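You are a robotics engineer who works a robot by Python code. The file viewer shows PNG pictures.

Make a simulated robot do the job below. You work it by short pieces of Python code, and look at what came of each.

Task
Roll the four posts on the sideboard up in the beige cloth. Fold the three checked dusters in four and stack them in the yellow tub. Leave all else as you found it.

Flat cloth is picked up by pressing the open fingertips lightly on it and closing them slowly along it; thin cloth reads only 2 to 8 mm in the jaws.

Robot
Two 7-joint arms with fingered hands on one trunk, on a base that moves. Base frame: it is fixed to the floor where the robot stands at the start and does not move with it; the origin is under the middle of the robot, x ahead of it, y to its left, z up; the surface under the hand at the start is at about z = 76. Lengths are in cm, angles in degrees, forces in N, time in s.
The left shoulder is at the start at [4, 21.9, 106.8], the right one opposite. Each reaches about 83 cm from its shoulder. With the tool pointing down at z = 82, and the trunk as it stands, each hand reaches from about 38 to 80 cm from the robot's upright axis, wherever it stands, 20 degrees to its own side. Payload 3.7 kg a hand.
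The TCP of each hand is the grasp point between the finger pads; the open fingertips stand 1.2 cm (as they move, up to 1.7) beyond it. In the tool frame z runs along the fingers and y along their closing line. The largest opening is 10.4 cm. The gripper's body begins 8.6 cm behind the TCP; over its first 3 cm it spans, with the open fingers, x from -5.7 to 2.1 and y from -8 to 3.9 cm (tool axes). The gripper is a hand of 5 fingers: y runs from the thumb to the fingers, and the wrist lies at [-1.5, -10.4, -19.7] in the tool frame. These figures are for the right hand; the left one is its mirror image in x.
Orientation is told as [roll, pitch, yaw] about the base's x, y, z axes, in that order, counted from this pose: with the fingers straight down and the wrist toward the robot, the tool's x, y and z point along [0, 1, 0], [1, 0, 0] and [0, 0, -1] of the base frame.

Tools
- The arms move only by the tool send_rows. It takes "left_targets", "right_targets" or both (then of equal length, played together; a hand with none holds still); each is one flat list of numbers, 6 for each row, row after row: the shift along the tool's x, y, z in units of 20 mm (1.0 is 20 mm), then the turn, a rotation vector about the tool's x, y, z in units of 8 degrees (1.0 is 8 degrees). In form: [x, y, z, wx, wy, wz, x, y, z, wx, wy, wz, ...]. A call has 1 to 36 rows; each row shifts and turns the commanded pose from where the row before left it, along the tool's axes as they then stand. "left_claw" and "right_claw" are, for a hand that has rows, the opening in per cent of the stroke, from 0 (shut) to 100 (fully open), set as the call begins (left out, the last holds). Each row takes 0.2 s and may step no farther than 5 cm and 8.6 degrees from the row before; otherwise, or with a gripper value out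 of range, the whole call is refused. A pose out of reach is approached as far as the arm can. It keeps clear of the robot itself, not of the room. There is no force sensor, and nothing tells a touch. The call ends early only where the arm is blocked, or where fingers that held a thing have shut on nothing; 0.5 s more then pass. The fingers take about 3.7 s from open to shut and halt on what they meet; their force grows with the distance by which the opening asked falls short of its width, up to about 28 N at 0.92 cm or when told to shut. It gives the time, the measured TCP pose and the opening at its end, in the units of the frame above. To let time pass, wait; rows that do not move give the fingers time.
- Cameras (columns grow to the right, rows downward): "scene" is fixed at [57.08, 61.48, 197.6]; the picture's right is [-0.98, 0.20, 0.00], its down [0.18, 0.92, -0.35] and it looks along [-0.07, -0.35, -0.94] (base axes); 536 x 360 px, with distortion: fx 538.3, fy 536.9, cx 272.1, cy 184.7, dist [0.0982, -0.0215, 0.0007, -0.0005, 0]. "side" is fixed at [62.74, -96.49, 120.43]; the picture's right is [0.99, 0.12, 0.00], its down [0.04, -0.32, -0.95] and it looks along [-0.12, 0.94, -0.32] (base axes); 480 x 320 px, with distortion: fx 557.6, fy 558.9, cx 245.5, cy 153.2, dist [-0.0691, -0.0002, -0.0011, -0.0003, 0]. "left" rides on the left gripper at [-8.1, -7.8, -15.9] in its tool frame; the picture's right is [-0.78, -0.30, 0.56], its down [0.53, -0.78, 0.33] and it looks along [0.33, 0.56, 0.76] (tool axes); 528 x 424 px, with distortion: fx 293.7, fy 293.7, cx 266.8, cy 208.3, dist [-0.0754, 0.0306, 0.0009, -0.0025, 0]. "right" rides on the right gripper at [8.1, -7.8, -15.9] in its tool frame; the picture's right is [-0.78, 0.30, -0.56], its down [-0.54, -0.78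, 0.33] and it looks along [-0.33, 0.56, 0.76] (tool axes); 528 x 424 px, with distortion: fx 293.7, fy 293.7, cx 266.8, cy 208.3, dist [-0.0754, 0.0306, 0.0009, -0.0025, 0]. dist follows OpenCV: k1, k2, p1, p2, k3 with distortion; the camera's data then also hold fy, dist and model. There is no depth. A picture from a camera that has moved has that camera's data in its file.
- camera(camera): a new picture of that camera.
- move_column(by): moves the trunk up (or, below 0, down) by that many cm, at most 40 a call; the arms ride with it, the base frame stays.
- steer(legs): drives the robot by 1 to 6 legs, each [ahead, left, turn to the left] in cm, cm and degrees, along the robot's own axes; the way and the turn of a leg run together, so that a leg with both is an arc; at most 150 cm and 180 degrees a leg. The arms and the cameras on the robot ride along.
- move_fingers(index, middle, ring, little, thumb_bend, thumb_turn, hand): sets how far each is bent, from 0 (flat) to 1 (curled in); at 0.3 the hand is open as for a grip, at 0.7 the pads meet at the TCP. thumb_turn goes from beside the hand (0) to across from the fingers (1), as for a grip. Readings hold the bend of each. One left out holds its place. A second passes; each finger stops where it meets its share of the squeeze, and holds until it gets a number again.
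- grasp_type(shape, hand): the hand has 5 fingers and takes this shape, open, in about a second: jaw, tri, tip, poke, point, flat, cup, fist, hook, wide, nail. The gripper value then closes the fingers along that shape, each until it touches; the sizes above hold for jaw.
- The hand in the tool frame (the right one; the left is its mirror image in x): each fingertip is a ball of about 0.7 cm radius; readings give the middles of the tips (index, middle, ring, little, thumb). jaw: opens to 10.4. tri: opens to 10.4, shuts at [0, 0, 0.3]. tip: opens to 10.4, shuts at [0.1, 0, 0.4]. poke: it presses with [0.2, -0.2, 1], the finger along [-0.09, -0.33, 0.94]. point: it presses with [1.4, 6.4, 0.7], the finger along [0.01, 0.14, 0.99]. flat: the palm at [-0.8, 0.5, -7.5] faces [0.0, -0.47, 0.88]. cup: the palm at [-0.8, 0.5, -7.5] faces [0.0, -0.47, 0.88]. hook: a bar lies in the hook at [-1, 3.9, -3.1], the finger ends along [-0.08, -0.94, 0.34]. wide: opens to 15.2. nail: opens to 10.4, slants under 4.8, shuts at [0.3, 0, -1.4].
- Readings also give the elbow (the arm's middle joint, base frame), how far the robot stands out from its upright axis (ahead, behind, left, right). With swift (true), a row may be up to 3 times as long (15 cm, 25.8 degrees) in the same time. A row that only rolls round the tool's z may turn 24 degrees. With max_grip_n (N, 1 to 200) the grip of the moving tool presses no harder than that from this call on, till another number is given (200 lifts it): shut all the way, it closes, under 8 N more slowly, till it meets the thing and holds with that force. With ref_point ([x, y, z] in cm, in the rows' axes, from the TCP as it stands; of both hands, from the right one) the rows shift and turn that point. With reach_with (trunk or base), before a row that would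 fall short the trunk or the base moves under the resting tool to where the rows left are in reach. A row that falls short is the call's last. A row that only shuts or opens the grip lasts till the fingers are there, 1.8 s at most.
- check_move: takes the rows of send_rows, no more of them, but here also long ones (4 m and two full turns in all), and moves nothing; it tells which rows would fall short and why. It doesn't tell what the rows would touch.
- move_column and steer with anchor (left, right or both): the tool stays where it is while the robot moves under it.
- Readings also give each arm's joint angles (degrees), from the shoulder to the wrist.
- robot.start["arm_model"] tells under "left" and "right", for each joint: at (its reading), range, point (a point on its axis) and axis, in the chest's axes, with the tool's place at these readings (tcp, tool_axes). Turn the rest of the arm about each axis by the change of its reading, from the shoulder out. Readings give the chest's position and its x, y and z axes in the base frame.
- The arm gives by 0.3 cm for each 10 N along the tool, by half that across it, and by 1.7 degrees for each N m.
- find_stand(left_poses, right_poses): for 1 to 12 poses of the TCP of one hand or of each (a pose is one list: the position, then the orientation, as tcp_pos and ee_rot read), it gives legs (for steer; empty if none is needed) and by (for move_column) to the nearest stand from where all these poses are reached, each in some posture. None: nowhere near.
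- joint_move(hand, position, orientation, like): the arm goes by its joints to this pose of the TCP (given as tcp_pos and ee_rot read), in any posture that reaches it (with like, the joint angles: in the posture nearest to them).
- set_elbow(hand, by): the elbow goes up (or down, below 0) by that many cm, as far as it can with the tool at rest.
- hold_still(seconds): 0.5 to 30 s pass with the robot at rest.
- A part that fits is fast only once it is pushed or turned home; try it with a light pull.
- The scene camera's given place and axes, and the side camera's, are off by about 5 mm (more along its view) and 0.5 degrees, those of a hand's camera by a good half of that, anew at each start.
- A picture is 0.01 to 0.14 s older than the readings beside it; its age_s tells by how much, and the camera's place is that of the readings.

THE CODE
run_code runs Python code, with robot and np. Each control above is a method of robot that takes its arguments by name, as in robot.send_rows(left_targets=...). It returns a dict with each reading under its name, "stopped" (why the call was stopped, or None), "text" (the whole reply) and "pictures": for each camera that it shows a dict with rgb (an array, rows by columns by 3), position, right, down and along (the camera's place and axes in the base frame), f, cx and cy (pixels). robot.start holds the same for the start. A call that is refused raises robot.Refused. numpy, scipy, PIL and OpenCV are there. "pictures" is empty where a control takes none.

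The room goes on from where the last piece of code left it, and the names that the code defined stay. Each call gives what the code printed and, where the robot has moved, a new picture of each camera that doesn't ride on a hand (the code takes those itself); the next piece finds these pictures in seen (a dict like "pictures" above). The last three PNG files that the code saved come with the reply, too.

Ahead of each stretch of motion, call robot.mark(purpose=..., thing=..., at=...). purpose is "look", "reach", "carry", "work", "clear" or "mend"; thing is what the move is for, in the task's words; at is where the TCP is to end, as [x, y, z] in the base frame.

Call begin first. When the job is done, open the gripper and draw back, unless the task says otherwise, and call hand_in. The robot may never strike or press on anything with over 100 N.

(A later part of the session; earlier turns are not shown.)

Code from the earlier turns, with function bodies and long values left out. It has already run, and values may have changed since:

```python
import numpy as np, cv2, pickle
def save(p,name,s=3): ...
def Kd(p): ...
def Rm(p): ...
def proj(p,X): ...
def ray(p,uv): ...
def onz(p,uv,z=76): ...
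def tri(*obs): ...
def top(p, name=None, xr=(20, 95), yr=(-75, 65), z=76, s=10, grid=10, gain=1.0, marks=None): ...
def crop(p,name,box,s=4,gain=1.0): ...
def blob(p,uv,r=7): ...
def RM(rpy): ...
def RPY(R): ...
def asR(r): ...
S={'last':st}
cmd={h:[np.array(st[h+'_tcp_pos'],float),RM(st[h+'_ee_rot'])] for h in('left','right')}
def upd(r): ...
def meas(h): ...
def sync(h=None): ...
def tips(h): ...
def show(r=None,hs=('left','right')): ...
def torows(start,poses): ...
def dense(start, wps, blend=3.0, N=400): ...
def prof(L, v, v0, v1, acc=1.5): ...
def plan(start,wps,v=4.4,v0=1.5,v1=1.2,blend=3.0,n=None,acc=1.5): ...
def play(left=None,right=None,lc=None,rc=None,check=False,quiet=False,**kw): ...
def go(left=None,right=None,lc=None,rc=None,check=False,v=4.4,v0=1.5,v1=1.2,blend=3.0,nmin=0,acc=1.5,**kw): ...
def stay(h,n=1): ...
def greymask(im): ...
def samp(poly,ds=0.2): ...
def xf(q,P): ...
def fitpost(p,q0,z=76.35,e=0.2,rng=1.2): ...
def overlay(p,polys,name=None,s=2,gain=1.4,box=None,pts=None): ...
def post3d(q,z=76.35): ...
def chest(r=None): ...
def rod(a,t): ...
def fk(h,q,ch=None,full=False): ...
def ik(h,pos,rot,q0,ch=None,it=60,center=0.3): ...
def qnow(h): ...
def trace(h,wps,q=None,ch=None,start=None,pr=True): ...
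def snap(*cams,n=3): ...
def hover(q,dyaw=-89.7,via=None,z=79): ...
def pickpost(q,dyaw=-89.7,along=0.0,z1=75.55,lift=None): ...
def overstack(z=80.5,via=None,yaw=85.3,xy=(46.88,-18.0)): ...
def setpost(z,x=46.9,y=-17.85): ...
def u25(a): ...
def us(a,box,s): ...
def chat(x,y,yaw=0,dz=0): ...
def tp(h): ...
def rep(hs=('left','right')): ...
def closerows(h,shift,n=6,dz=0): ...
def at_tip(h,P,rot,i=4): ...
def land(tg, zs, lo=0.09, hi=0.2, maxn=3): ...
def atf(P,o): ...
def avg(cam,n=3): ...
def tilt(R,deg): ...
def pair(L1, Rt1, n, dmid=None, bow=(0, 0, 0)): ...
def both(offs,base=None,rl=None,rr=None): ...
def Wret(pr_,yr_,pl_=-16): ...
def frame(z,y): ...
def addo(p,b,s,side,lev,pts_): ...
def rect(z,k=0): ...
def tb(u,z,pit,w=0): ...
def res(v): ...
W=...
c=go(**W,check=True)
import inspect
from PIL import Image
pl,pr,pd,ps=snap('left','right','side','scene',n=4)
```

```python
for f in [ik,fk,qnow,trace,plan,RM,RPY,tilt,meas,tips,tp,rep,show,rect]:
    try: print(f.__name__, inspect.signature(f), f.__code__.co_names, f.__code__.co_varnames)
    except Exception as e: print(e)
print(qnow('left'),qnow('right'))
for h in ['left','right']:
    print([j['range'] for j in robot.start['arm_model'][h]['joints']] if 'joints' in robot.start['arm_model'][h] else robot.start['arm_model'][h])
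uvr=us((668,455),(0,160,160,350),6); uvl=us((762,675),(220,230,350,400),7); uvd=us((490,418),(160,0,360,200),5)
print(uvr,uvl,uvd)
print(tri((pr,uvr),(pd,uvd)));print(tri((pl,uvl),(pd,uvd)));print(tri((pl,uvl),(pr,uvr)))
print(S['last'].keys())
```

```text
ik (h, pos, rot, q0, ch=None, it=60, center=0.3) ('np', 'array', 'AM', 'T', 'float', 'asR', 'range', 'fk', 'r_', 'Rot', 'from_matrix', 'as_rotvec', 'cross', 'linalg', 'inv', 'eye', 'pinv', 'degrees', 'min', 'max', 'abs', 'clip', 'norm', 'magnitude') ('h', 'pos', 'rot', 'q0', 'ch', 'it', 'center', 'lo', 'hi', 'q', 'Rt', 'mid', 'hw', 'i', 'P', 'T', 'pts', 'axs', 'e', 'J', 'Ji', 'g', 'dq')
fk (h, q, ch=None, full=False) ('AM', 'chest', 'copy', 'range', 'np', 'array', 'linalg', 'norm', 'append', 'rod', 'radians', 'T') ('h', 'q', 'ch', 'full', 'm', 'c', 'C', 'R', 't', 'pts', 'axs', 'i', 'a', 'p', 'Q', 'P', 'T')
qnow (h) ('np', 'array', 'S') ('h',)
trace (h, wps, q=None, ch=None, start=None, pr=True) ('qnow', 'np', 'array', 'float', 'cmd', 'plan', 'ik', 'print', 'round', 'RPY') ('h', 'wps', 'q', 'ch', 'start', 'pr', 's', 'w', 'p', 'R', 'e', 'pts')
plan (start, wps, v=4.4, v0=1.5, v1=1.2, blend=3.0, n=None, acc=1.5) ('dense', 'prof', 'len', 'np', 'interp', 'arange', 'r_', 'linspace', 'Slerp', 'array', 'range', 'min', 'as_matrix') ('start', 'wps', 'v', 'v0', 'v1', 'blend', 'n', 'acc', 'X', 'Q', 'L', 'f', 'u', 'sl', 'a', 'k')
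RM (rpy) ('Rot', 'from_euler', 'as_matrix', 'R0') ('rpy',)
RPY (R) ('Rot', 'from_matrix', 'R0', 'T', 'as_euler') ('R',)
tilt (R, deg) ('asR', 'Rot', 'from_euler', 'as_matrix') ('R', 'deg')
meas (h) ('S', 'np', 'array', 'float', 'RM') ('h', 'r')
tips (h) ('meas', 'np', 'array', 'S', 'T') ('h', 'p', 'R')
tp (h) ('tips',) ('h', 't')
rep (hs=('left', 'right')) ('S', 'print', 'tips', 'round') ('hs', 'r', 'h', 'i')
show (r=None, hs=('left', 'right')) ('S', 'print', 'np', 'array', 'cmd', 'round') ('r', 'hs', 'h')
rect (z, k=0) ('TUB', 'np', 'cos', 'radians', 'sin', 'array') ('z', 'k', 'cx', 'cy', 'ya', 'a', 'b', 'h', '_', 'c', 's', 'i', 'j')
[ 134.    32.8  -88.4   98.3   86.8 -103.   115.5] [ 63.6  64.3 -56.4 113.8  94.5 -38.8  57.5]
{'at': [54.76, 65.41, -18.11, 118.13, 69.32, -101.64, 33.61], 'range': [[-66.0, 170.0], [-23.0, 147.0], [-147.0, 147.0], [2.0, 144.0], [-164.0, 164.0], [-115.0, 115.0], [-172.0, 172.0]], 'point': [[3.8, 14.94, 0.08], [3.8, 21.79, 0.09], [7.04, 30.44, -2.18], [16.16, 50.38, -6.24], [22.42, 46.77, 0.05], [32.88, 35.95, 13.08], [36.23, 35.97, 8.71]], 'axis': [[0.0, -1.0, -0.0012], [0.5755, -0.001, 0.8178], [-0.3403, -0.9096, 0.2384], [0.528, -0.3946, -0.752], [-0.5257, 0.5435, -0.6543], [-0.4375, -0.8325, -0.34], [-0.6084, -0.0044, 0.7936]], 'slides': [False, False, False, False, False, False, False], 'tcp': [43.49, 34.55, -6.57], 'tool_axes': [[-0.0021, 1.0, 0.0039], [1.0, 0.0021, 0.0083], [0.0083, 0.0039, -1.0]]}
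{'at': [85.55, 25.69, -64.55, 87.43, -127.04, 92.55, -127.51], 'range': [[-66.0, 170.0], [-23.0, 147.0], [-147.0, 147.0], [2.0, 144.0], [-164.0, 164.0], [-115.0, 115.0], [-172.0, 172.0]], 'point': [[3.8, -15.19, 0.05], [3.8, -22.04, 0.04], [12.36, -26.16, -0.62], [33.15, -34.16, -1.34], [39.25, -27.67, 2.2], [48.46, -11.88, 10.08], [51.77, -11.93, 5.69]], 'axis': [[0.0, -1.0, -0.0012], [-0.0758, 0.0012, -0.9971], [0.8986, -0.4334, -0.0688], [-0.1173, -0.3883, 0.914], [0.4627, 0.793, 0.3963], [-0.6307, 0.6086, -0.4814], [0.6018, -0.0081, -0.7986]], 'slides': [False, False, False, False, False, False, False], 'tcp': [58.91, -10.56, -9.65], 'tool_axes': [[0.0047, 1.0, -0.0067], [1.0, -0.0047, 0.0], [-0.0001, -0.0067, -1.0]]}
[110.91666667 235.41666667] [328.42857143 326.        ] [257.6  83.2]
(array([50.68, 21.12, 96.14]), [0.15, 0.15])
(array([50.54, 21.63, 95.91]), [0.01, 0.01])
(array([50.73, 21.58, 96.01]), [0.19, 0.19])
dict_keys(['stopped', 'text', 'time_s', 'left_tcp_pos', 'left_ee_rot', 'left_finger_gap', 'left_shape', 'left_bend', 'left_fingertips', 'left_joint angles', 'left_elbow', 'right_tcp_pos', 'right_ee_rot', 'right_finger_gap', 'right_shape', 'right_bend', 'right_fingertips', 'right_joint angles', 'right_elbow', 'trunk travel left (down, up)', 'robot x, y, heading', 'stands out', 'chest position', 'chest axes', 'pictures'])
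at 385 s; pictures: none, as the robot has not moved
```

```python
import cv2
from scipy.optimize import least_squares
from scipy.spatial.transform import Rotation as Rot
box=(0,160,160,350)
obs={(1,1):(495,475),(1,2):(430,640),(2,1):(340,395),(2,2):(245,570),(3,1):(150,308),(3,2):(30,483)}
O=np.array([50.65,21.3,96.1])
def res(x):
    Rm=Rot.from_rotvec(x[:3]).as_matrix(); e1=Rm@np.array([0,0,1.]); e2=Rm@np.array([-1.,0,0])
    r=[]
    P0=x[3:6]
    for (i,j),uv in obs.items():
        P=P0+e1*(x[6]+2.93*(i-1))+e2*(x[7]+2.93*(j-1))
        r+=list(proj(pr,P)-us(uv,box,6))
    r+=list(proj(pr,P0)-uvr)+list(proj(pd,P0)-uvd)
    return np.array(r)
s=least_squares(res,np.r_[0,0,0,O,2.4,1.4]);Rm=Rot.from_rotvec(s.x[:3]).as_matrix()
print(s.x.round(2),np.abs(s.fun).max()); e1=Rm@[0,0,1];e2=Rm@[-1,0,0];print(e1.round(2),e2.round(2),np.cross(e1,e2).round(2))
# left yaw scan
for P in [(50,34,105.5),(55,30,105.5),(64,30,104),(45,34,90),(60,30,80)]:
    q=qnow('left'); out=[]
    for yaw in range(42,131,8):
        q,e=ik('left',np.array(P,float),RM([0,0,yaw]),q)
        out.append((yaw,np.round(e,1)))
    print(P,[(a,list(b)) for a,b in out], q.round())
```

```text
[-0.03 -0.16  0.12 50.79 21.36 96.1   2.68  1.64] 1.1719995892204764
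[-0.16  0.02  0.99] [-0.98 -0.12 -0.16] [ 0.11 -0.99  0.04]
Traceback (most recent call last):
  File "code151", line 22, in <module>
    q,e=ik('left',np.array(P,float),RM([0,0,yaw]),q)
    ^^^
ValueError: too many values to unpack (expected 2)
at 385 s; pictures: none, as the robot has not moved
```

```python
print(ik('left',np.array([50,34,105.5]),RM([0,0,42]),qnow('left')))
for P in [(45,30,105.5),(50,34,105.5),(55,30,105.5),(64,30,104),(45,34,90),(60,30,80),(45,25,80)]:
    q=qnow('left'); out=[]
    for yaw in range(42,131,11):
        r=ik('left',np.array(P,float),RM([0,0,yaw]),q); q=r[0]
        out.append((yaw,np.round(r[1:],1).tolist()))
    print(P,out, q.round())
```

```text
(array([ 131.45786095,   37.13208727, -108.8076661 ,  103.27857833,   87.30892372, -100.75676979,  103.56533109]), np.float64(2.779155921633328e-14), array([[  5.414982  ,  31.17515   , 106.755138  ],
       [  5.93866113,  38.0054126 , 106.76856498],
       [ 12.04454657,  43.2816507 , 111.80405718],
       [ 27.46506439,  53.99881267, 123.83028097],
       [ 32.90620385,  46.20349817, 125.02135492],
       [ 41.23941984,  28.12550843, 125.23424406],
       [ 43.70062139,  30.33990236, 120.83417505]]))
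Traceback (most recent call last):
  File "code152", line 6, in <module>
    out.append((yaw,np.round(r[1:],1).tolist()))
                    ~~~~~~~~^^^^^^^^^
ValueError: setting an array element with a sequence. The requested array has an inhomogeneous shape after 1 dimensions. The detected shape was (2,) + inhomogeneous part.
at 385 s; pictures: none, as the robot has not moved
```

```python
for P in [(45,30,105.5),(50,34,105.5),(55,30,105.5),(64,30,104),(45,34,90),(60,30,80),(45,25,80)]:
    q=qnow('left'); out=[]
    for yaw in range(42,131,11):
        r=ik('left',np.array(P,float),RM([0,0,yaw]),q); q=r[0]
        print(P,yaw,round(float(r[1]),1),q.round())
```

```text
(45, 30, 105.5) 42 0.0 [ 137.   32. -110.  111.   95. -101.  114.]
(45, 30, 105.5) 53 0.0 [ 139.   28. -114.  107.  100. -103.  123.]
(45, 30, 105.5) 64 0.0 [ 140.   24. -117.  102.  106. -105.  130.]
(45, 30, 105.5) 75 0.0 [ 140.   20. -121.   97.  111. -107.  137.]
(45, 30, 105.5) 86 0.0 [ 141.   17. -124.   93.  117. -109.  144.]
(45, 30, 105.5) 97 0.0 [ 140.   14. -128.   88.  123. -111.  151.]
(45, 30, 105.5) 108 0.0 [ 139.   12. -130.   83.  129. -113.  158.]
(45, 30, 105.5) 119 0.1 [ 139.   10. -134.   78.  135. -114.  165.]
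(45, 30, 105.5) 130 0.5 [ 139.    8. -139.   74.  143. -114.  171.]
(50, 34, 105.5) 42 0.0 [ 131.   37. -109.  103.   87. -101.  104.]
(50, 34, 105.5) 53 0.0 [ 134.   33. -113.   99.   92. -103.  113.]
(50, 34, 105.5) 64 0.0 [ 135.   28. -117.   95.   97. -105.  121.]
(50, 34, 105.5) 75 0.0 [ 135.   24. -121.   90.  102. -108.  128.]
(50, 34, 105.5) 86 0.0 [ 135.   21. -124.   84.  108. -110.  135.]
(50, 34, 105.5) 97 0.0 [ 135.   18. -127.   79.  114. -113.  142.]
(50, 34, 105.5) 108 0.3 [ 134.   14. -132.   73.  121. -114.  148.]
(50, 34, 105.5) 119 1.1 [ 134.   11. -138.   67.  128. -114.  154.]
(50, 34, 105.5) 130 2.3 [ 133.    9. -142.   61.  136. -114.  160.]
(55, 30, 105.5) 42 0.0 [ 127.   27. -108.   89.   86.  -99.  100.]
(55, 30, 105.5) 53 0.0 [ 128.   23. -112.   84.   90. -102.  108.]
(55, 30, 105.5) 64 0.0 [ 129.   18. -116.   78.   95. -105.  115.]
(55, 30, 105.5) 75 0.0 [ 128.   14. -119.   72.  100. -108.  122.]
(55, 30, 105.5) 86 0.0 [ 127.   11. -122.   65.  104. -112.  128.]
(55, 30, 105.5) 97 0.5 [ 127.    7. -127.   58.  111. -114.  133.]
(55, 30, 105.5) 108 2.2 [ 126.    2. -134.   49.  120. -114.  138.]
(55, 30, 105.5) 119 5.2 [ 123.   -1. -138.   39.  125. -114.  143.]
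(55, 30, 105.5) 130 12.1 [ 116.   -4. -125.   22.  113. -114.  147.]
(64, 30, 104) 42 0.0 [ 115.   19. -102.   64.   75.  -96.   86.]
(64, 30, 104) 53 0.0 [ 115.   14. -105.   57.   78. -100.   93.]
(64, 30, 104) 64 0.0 [ 115.    9. -107.   48.   80. -105.   98.]
(64, 30, 104) 75 0.0 [ 112.    3. -107.   36.   79. -110.  101.]
(64, 30, 104) 86 0.0 [ 106.  -10.  -89.    8.   55. -113.   95.]
(64, 30, 104) 97 2.7 [ 107.   -5.  -90.   16.   59. -114.  109.]
(64, 30, 104) 108 4.2 [ 107.   -5.  -91.   16.   63. -114.  119.]
(64, 30, 104) 119 5.5 [ 107.   -4.  -92.   16.   68. -114.  130.]
(64, 30, 104) 130 6.5 [ 108.   -3.  -93.   16.   73. -114.  141.]
(45, 34, 90) 42 0.0 [ 113.   43. -110.  125.   72.  -99.  125.]
(45, 34, 90) 53 0.0 [ 116.   38. -114.  121.   78. -100.  135.]
(45, 34, 90) 64 0.0 [ 118.   34. -118.  116.   85. -101.  144.]
(45, 34, 90) 75 0.0 [ 120.   30. -121.  112.   92. -101.  152.]
(45, 34, 90) 86 0.0 [ 121.   27. -124.  107.  100. -100.  159.]
(45, 34, 90) 97 0.0 [ 122.   24. -127.  102.  107. -100.  165.]
(45, 34, 90) 108 0.0 [ 123.   21. -130.   97.  114.  -99.  170.]
(45, 34, 90) 119 0.6 [ 127.   16. -139.   93.  125.  -95.  171.]
(45, 34, 90) 130 2.4 [ 129.   11. -146.   88.  137.  -92.  171.]
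(60, 30, 80) 42 0.0 [ 85.  28. -96.  84.  51. -91. 106.]
(60, 30, 80) 53 0.0 [  88.   24. -100.   79.   56.  -95.  115.]
(60, 30, 80) 64 0.0 [  90.   19. -103.   73.   62.  -97.  123.]
(60, 30, 80) 75 0.0 [  91.   15. -106.   66.   69. -100.  130.]
(60, 30, 80) 86 0.0 [  91.   11. -107.   57.   74. -103.  135.]
(60, 30, 80) 97 0.0 [  90.    7. -107.   48.   78. -106.  140.]
(60, 30, 80) 108 0.0 [  88.    3. -105.   36.   80. -109.  143.]
(60, 30, 80) 119 0.0 [  84.   -4.  -93.   17.   69. -113.  142.]
(60, 30, 80) 130 0.8 [  83.   -4.  -85.   16.   65. -114.  151.]
(45, 25, 80) 42 0.0 [  96.   24. -110.  115.   62.  -99.  138.]
(45, 25, 80) 53 0.0 [  98.   20. -113.  110.   70. -100.  148.]
(45, 25, 80) 64 0.0 [ 100.   17. -115.  105.   79. -100.  156.]
(45, 25, 80) 75 0.0 [ 102.   14. -118.  100.   87.  -99.  163.]
(45, 25, 80) 86 0.0 [ 104.   11. -121.   95.   96.  -97.  169.]
(45, 25, 80) 97 0.7 [ 107.    7. -127.   90.  106.  -94.  171.]
(45, 25, 80) 108 1.2 [ 112.    2. -136.   85.  119.  -88.  171.]
(45, 25, 80) 119 1.4 [ 115.   -3. -145.   81.  134.  -84.  171.]
(45, 25, 80) 130 6.0 [ 116.   -5. -146.   78.  144.  -83.  171.]
at 385 s; pictures: none, as the robot has not moved
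```

```python
bs=(200,120,400,300); bd=(160,0,360,200); br=(0,160,160,350)
print('lobe',tri((ps,us((285,520),bs,5)),(pd,us((578,512),bd,5))), tri((pr,us((762,435),br,6)),(pd,us((578,512),bd,5))))
print('bottom',tri((ps,us((440,547),bs,5)),(pd,us((435,635),bd,5))))
for z in [90,92,94,96]: print('Qtip',z,onz(pr,us((620,788),br,6),z).round(1),'near lobe',onz(pr,us((345,992),br,6),z).round(1), onz(ps,us((597,432),bs,5),z).round(1))
Lp0,Lr0=cmd['left'] if isinstance(cmd['left'],(list,tuple)) else (None,None)
print(cmd['left'],cmd['right'])
```

```text
Traceback (most recent call last):
  File "code154", line 2, in <module>
    print('lobe',tri((ps,us((285,520),bs,5)),(pd,us((578,512),bd,5))), tri((pr,us((762,435),br,6)),(pd,us((578,512),bd,5))))
                 ~~~^^^^^^^^^^^^^^^^^^^^^^^^^^^^^^^^^^^^^^^^^^^^^^^^^
  File "code2", line 27, in tri
    r=ray(p,uv)[0];M=np.eye(3)-np.outer(r,r);A+=M;b+=M@p['position'];rs.append((M,p['position']))
      ~~~^^^^^^
  File "code2", line 19, in ray
    r=np.c_[n,np.ones(len(n))]@Rm(p)
                               ~~^^^
TypeError: 'numpy.ndarray' object is not callable
at 385 s; pictures: none, as the robot has not moved
```

```python
import types
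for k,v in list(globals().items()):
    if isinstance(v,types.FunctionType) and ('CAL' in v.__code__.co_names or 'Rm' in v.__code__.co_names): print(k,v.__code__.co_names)
def Rm(p): return np.array([p['right'],p['down'],p['along']],float)
print(tri((pr,uvr),(pd,uvd)), proj(ps,[48.9,25.4,119]))
print('lobe',tri((ps,us((285,520),bs,5)),(pd,us((578,512),bd,5))), tri((pr,us((762,435),br,6)),(pd,us((578,512),bd,5))))
print('bottom',tri((ps,us((440,547),bs,5)),(pd,us((435,635),bd,5))))
for z in [90,92,94,96]: print('Qtip',z,onz(pr,us((620,788),br,6),z).round(1),'near lobe',onz(pr,us((345,992),br,6),z).round(1), onz(ps,us((597,432),bs,5),z).round(1))
print(cmd['left'],cmd['right'])
```

```text
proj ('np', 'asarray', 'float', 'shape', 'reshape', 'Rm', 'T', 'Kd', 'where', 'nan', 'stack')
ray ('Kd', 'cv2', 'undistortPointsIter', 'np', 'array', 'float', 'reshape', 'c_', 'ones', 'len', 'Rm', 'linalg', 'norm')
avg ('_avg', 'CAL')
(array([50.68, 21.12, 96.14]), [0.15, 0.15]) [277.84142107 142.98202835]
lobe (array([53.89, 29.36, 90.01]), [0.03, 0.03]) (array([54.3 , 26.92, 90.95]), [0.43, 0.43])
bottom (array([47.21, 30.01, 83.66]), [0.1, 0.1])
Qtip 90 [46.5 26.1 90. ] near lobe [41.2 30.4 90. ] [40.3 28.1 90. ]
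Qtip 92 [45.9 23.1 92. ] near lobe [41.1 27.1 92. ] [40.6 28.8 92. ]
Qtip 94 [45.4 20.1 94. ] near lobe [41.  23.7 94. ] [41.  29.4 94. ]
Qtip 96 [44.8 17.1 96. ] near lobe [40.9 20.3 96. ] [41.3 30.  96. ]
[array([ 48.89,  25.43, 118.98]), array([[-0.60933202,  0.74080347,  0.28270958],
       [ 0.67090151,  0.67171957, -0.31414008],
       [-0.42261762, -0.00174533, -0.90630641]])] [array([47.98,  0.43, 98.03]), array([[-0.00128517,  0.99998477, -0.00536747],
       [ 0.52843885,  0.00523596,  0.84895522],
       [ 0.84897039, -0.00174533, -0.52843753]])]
at 385 s; pictures: none, as the robot has not moved
```

```python
al=-72
Rz_=Rot.from_euler('z',al,degrees=True).as_matrix()
LP,LR=cmd['left']
O2=LP+Rz_@(np.array([50.75,21.3,96.1])-LP)
e1r,e2r=Rz_@e1,Rz_@e2
RG=np.c_[e1r,np.cross(e2r,e1r),e2r]
G=O2+2.0*e2r+1.7*e1r
print(O2.round(1),G.round(1),RPY(RG).round(0))
pre=G-5.0*e2r
Lw=[(LP,Rz_@LR)]
c=go(left=Lw,right=[(pre-4*e2r,RG),(pre,RG)],check=True,nmin=16)
print(c['text'][:600])
trace('right',[(pre-4*e2r,RG),(pre,RG),(G,RG)])
```

```text
[45.5 22.4 96.1] [44.7 24.4 97.5] [81.  2. 25.]
every row is in reach
left fingertips at the last pose, as now bent (base frame): [[48.5, 24.5, 119.0], [49.6, 25.8, 118.2], [51.1, 30.0, 123.9], [51.6, 31.2, 123.9], [48.2, 25.8, 118.5]]
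right fingertips at the last pose, as now bent (base frame): [[48.5, 21.3, 98.9], [48.6, 21.0, 97.2], [48.5, 14.3, 96.6], [48.7, 13.5, 95.7], [44.5, 19.2, 98.3]]
every row is in reach
left fingertips at the last pose, as now bent (base frame): [[48.5, 24.5, 119.0], [49.6, 25.8, 118.2], [51.1, 30.0, 123.9], [51.6, 31.2, 123.9], [48.2, 25.8, 118.5]]
right fingertips at the last pose, as now bent (base frame): [[48.5, 21.3, 98.9], [48.6, 21.0, 97.2], [48.5, 14.3, 96.6], [48.7, 13.5, 95.7], [44.5, 19.2, 98.3]]
right [48.4 16.4 98.9] [81.  2. 25.] q [ 47.  23. -34.  93. 102. -57.  40.] err 0.0 elb [ 24. -19.  88.] wr [ 47.  -6. 101.]
right [46.7 20.  98.3] [81.  2. 25.] q [ 45.  20. -35.  97.  95. -55.  45.] err 0.0 elb [ 24. -17.  86.] wr [ 46.  -2. 100.]
right [44.7 24.4 97.5] [81.  2. 25.] q [ 45.  17. -41. 100.  88. -49.  50.] err 0.0 elb [ 24. -16.  86.] wr [ 43.   2. 100.]
at 385 s; pictures: scene, side
```

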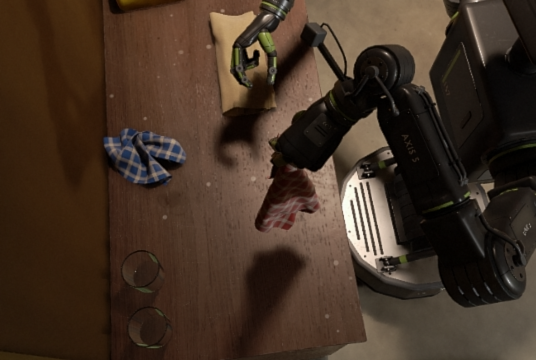

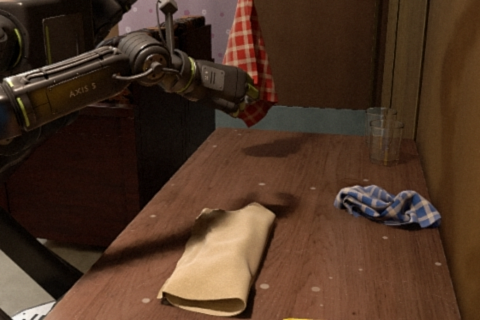

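```python
pre=G-6.0*e2r
robot.mark(purpose='reach',thing='red checked duster, second corner',at=[float(x) for x in G.round(1)])
r=go(left=Lw,right=[(pre-4*e2r,RG),(pre,RG)],nmin=16)
pl,pr,pd=snap('left','right','side',n=3)
crop(pl,'l.png',(180,200,400,424),s=4,gain=1.1)
crop(pr,'r.png',(100,100,380,380),s=4,gain=1.4)
crop(pd,'d.png',(160,0,360,200),s=5,gain=1.4)
```

```text
t 389.4 stopped None base [0.46, 16.73, -4.5] chest z 106.76
  left [48.91, 25.47, 118.97] [-25.3, 0.1, -29.5] gap 0.0 err [ 0.02  0.04 -0.01] q [115.1, 42.4, -69.9, 82.9, 110.8, -84.2, 34.4] elb [29.61, 56.49, 117.89]
  right [47.14, 19.01, 98.34] [80.9, 2.3, 24.3] gap 2.88 err [-0.01 -0.07 -0.07] q [57.0, 32.4, -55.0, 97.0, 114.3, -39.1, 37.7] elb [25.2, -22.9, 92.72]
at 389 s; pictures: scene, side, l.png, r.png, d.png
```

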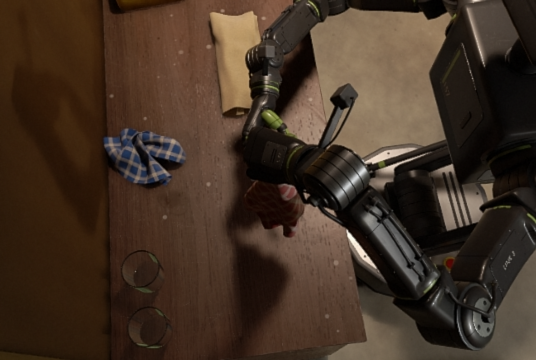

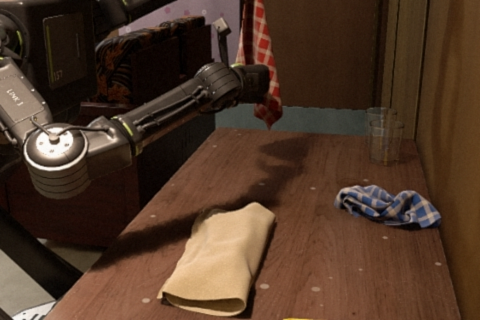

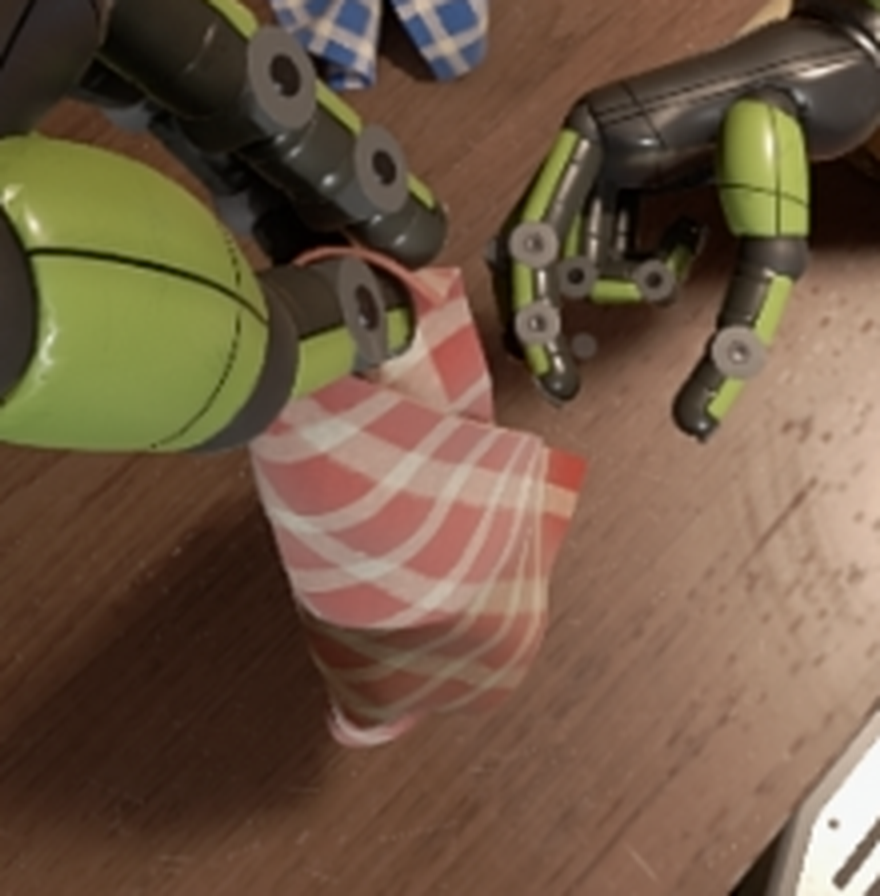

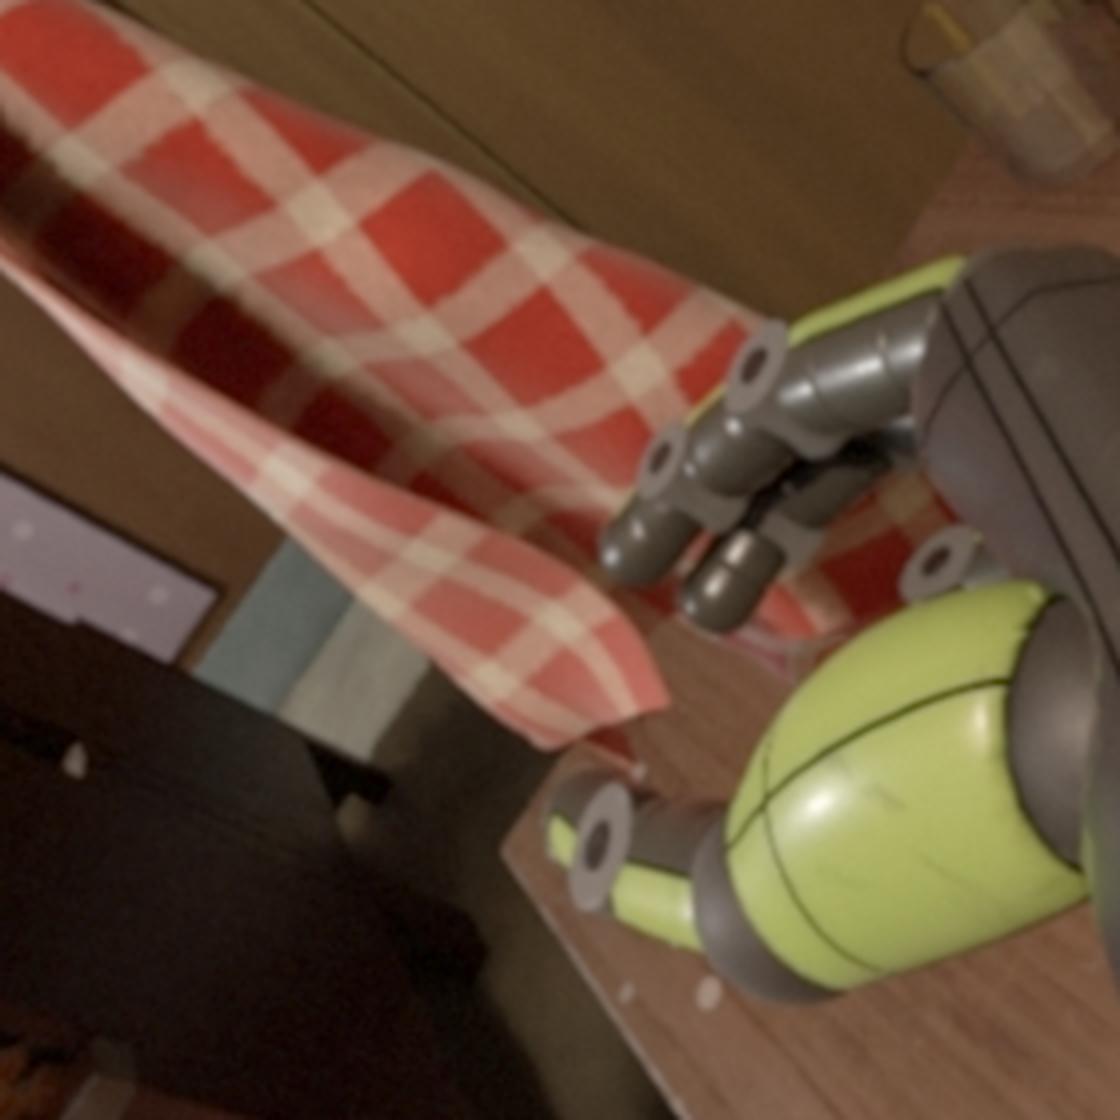

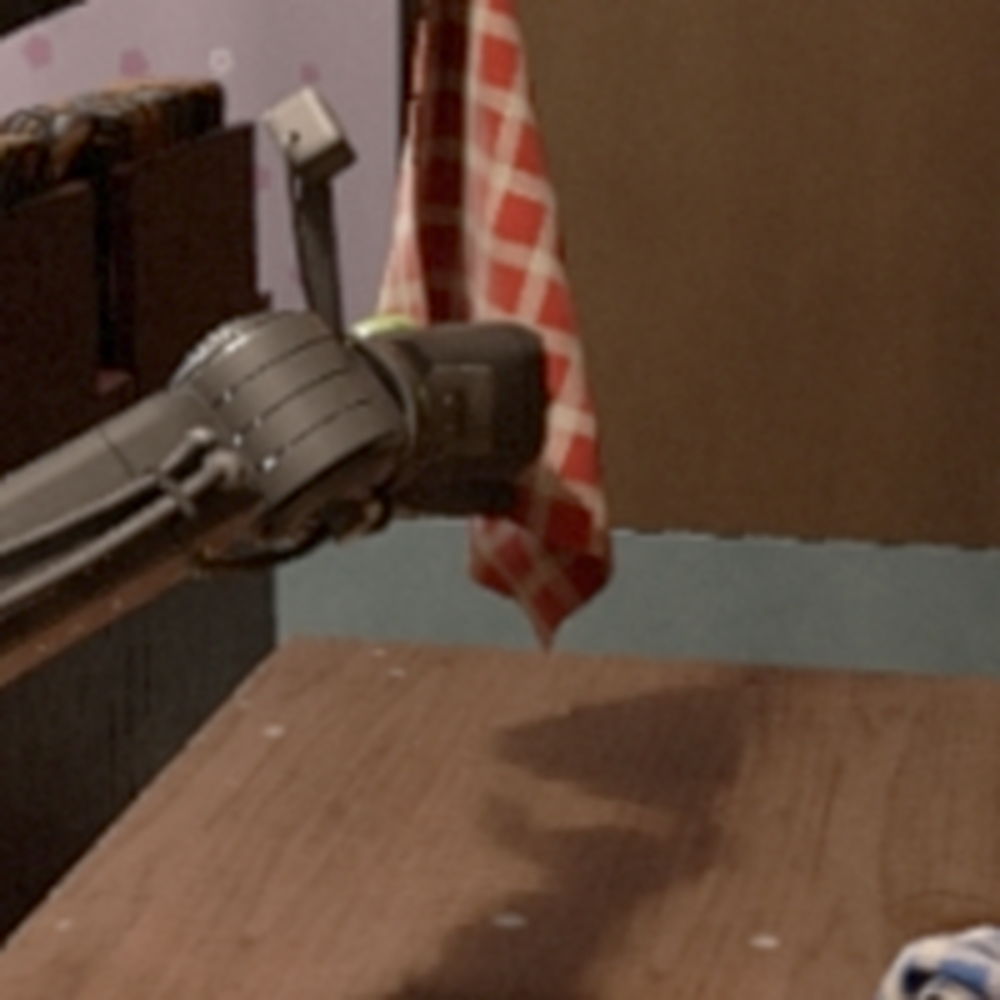

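```python
import time
time.sleep(1.5)
pl,pr=snap('left','right',n=3)
bl=(270,270,380,380); brr=(190,200,300,310)
crop(pl,'l.png',bl,s=9,gain=1.1)
crop(pr,'r.png',brr,s=9,gain=1.4)
print(proj(pl,O2),proj(pr,O2))
print(tri((pl,us((587,457),(180,200,400,424),4)),(pr,us((668,706),(100,100,380,380),4))))
t=tips('right'); print(t.round(1)); print([proj(pl,x).round(1) for x in t],[proj(pr,x).round(1) for x in t])
```

```text
[330.56425977 326.45812354] [250.26072545 287.08837969]
(array([46.92, 21.44, 95.98]), [0.02, 0.02])
[[48.9 20.5 99.1]
 [49.1 20.  97.3]
 [48.8 13.4 96.7]
 [49.1 12.5 95.7]
 [44.9 18.3 98.3]]
[array([318.7, 292.3]), array([320. , 292.4]), array([350.2, 259.5]), array([351.7, 256.6]), array([354.6, 301.2])] [array([258.2, 235. ]), array([280. , 246.5]), array([351.9, 281.6]), array([376.4, 290.3]), array([248.5, 301.8])]
at 389 s; pictures: l.png, r.png
```

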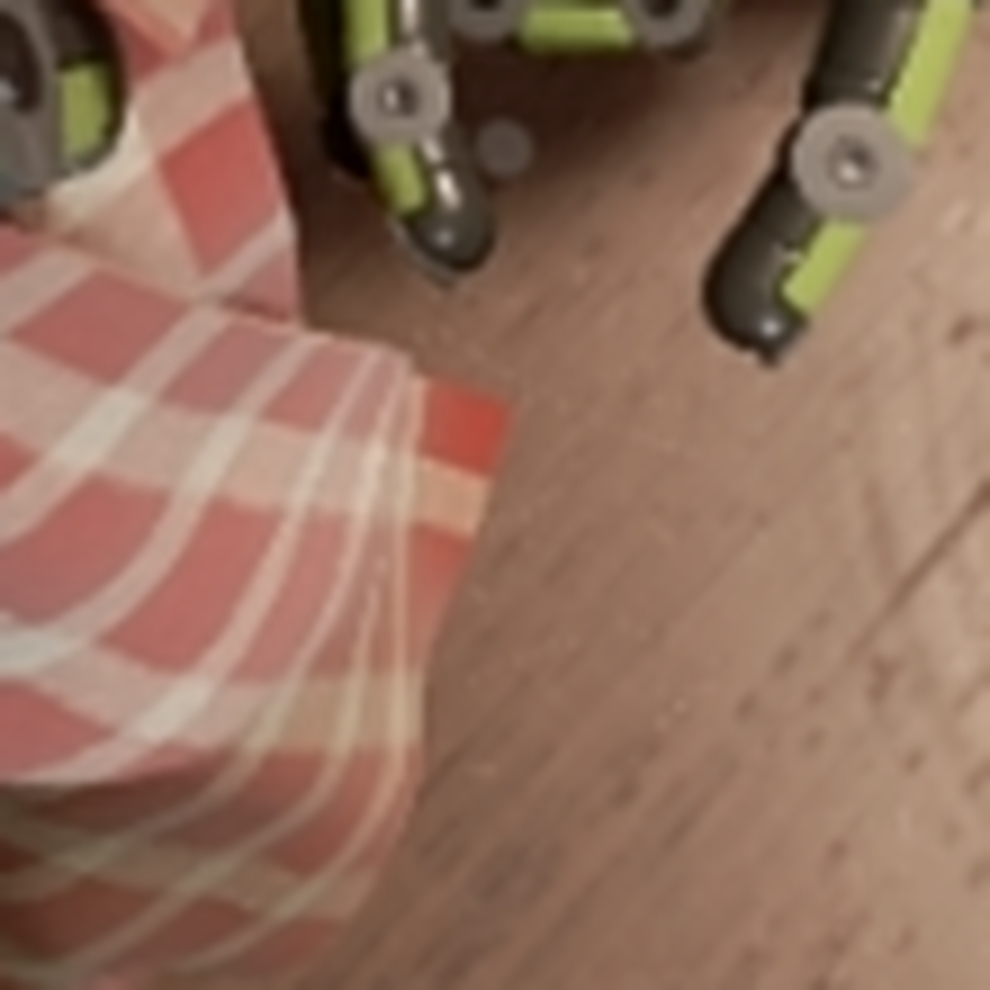

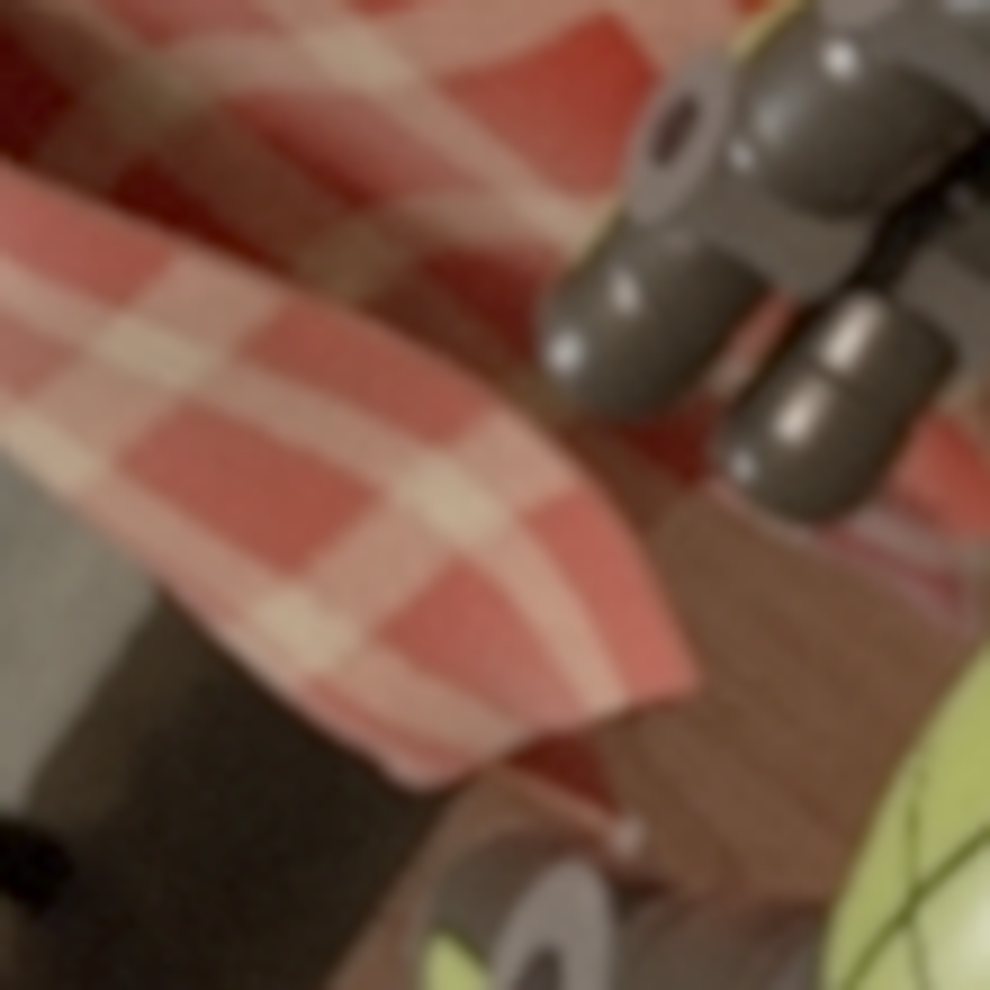

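```python
T=lambda a,b: tri((pl,us(a,bl,9)),(pr,us(b,brr,9)))
Oc=T((512,403),(697,687)); E1=T((412,372),(540,450)); C11=T((378,452),(460,510)); C12=T((365,710),(305,630)); B1_=T((483,505),(600,712))
for x in (Oc,E1,C11,C12,B1_): print(x)
Rp,Rr=cmd['right']
for x in (Oc,E1,C11,C12,B1_): print(((x[0]-Rp)@Rr).round(2))
```

```text
(array([46.91, 21.47, 95.93]), [0.02, 0.02])
(array([47.95, 22.39, 97.94]), [0.04, 0.04])
(array([47.43, 23.53, 97.69]), [0.26, 0.26])
(array([45.63, 26.24, 96.92]), [0.14, 0.14])
(array([46.34, 22.87, 95.72]), [0.02, 0.02])
[-2.05  0.87  2.64]
[0.05 2.12 2.71]
[-0.    2.13  3.99]
[-0.28  1.65  7.28]
[-2.02  0.95  4.16]
at 389 s; pictures: none, as the robot has not moved
```

```python
w1=Rp+Rr@np.array([-0.3,1.55,0.9]); w2=Rp+Rr@np.array([-0.45,1.6,4.75])
robot.mark(purpose='reach',thing='red checked duster, second corner',at=[float(x) for x in w2.round(1)])
r=go(right=[(w1,Rr),(w2,Rr)],v=1.6,v0=0.9,v1=0.8,blend=0.8)
pl,pr=snap('left','right',n=2)
crop(pl,'l.png',bl,s=9,gain=1.1)
crop(pr,'r.png',(200,190,340,330),s=7,gain=1.4)
```

```text
t 390.9 stopped None base [0.46, 16.73, -4.5] chest z 106.65
  right [46.67, 23.89, 97.15] [80.9, 2.2, 24.4] gap 2.88 err [ 0.03 -0.03 -0.  ] q [58.8, 27.2, -60.7, 96.3, 109.2, -33.2, 41.7] elb [26.91, -20.3, 92.5]
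at 391 s; pictures: scene, side, l.png, r.png
```

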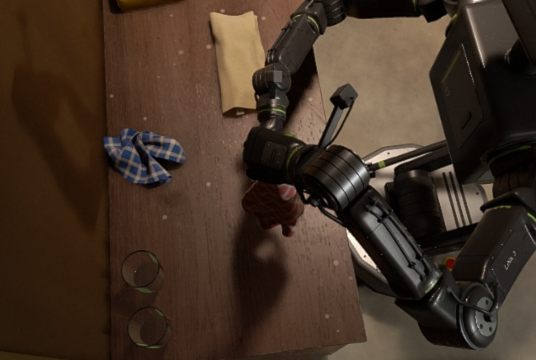

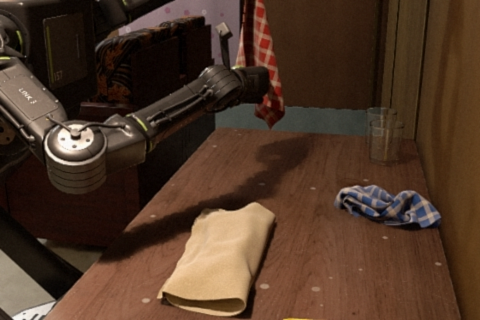

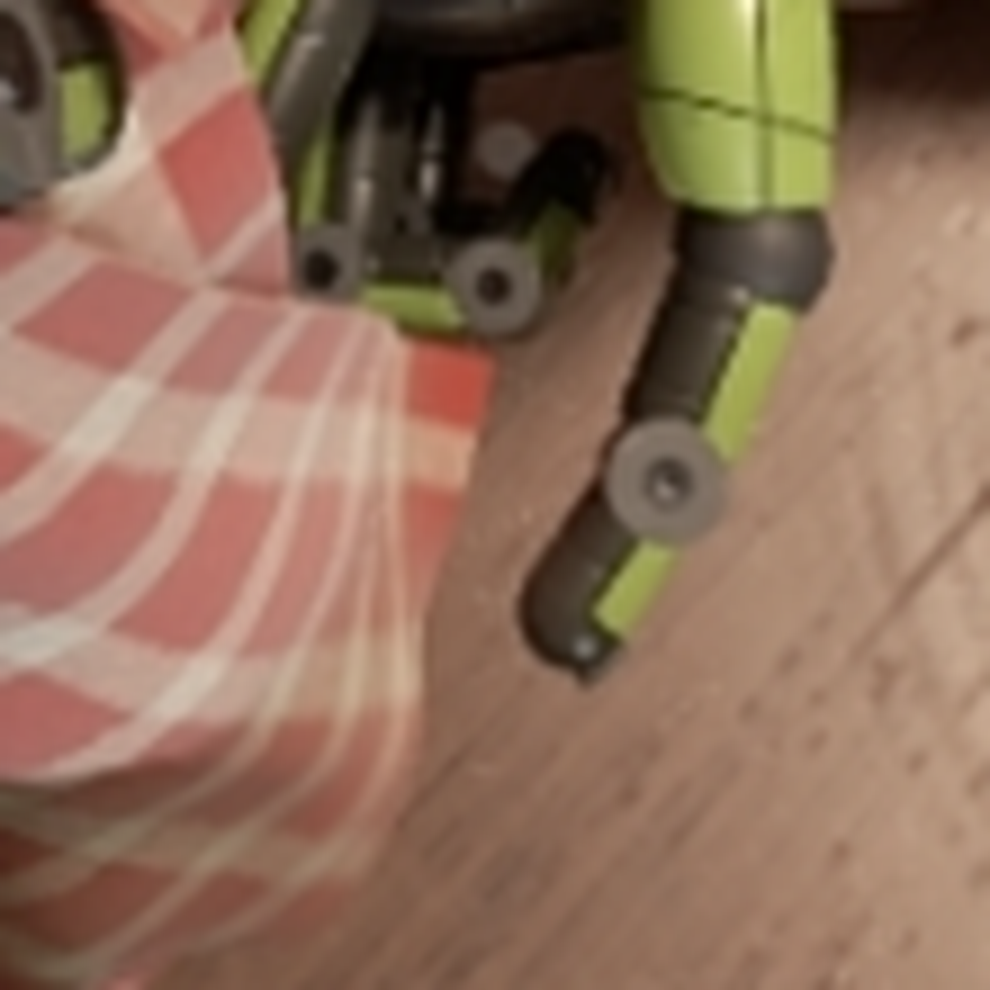

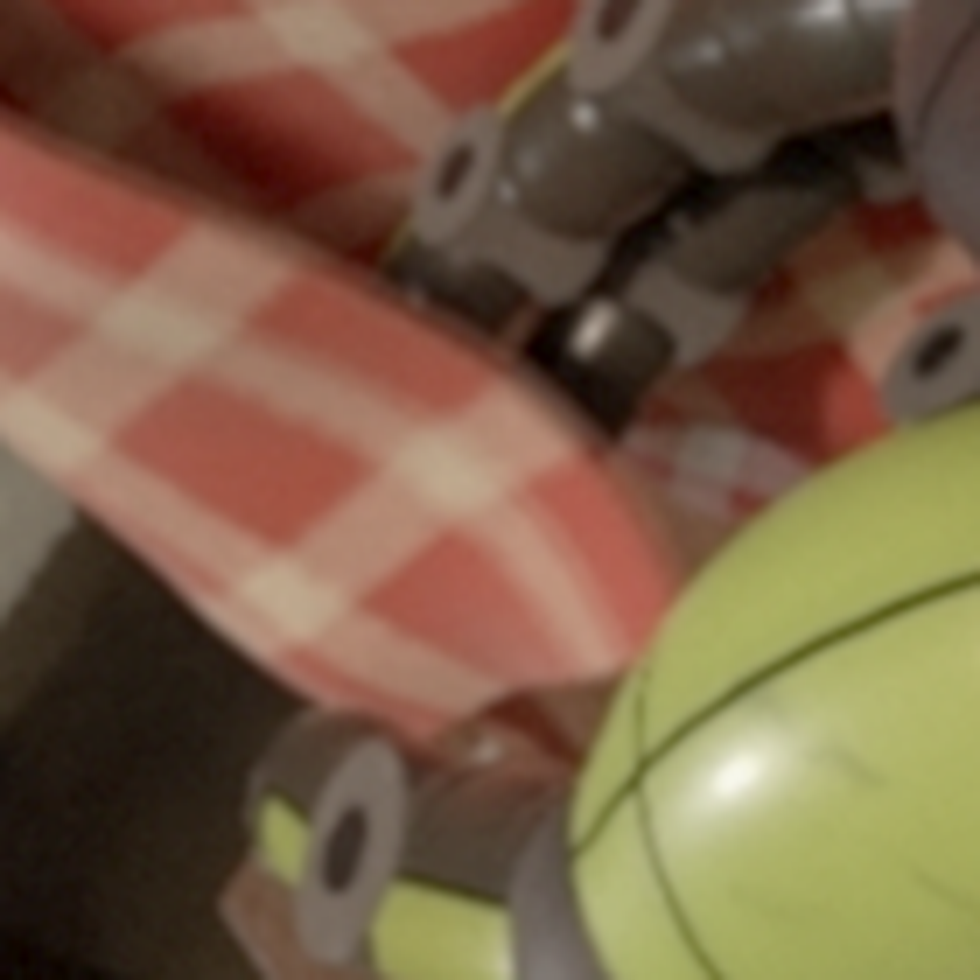

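```python
r=play(None,stay('right',8),rc=0,max_grip_n=9)
pl,pr=snap('left','right',n=2)
crop(pl,'l.png',(240,230,380,380),s=7,gain=1.1)
crop(pr,'r.png',(200,190,340,330),s=7,gain=1.4)
print(S['last']['right_fingertips'],S['last']['right_finger_gap'])
```

```text
t 396.8 stopped None base [0.46, 16.73, -4.5] chest z 106.65
  right [46.68, 23.87, 97.11] [80.9, 2.3, 24.4] gap 0.0 err [ 0.04 -0.05 -0.04] q [58.8, 27.2, -60.6, 96.3, 109.2, -33.2, 41.7] elb [26.91, -20.39, 92.5]
[[1.01, 0.34, 0.38], [-0.79, 0.31, 0.37], [-2.5, -0.52, -6.47], [-3.6, -0.55, -7.0], [0.15, -0.73, 0.43]] 0.0
at 397 s; pictures: scene, side, l.png, r.png
```

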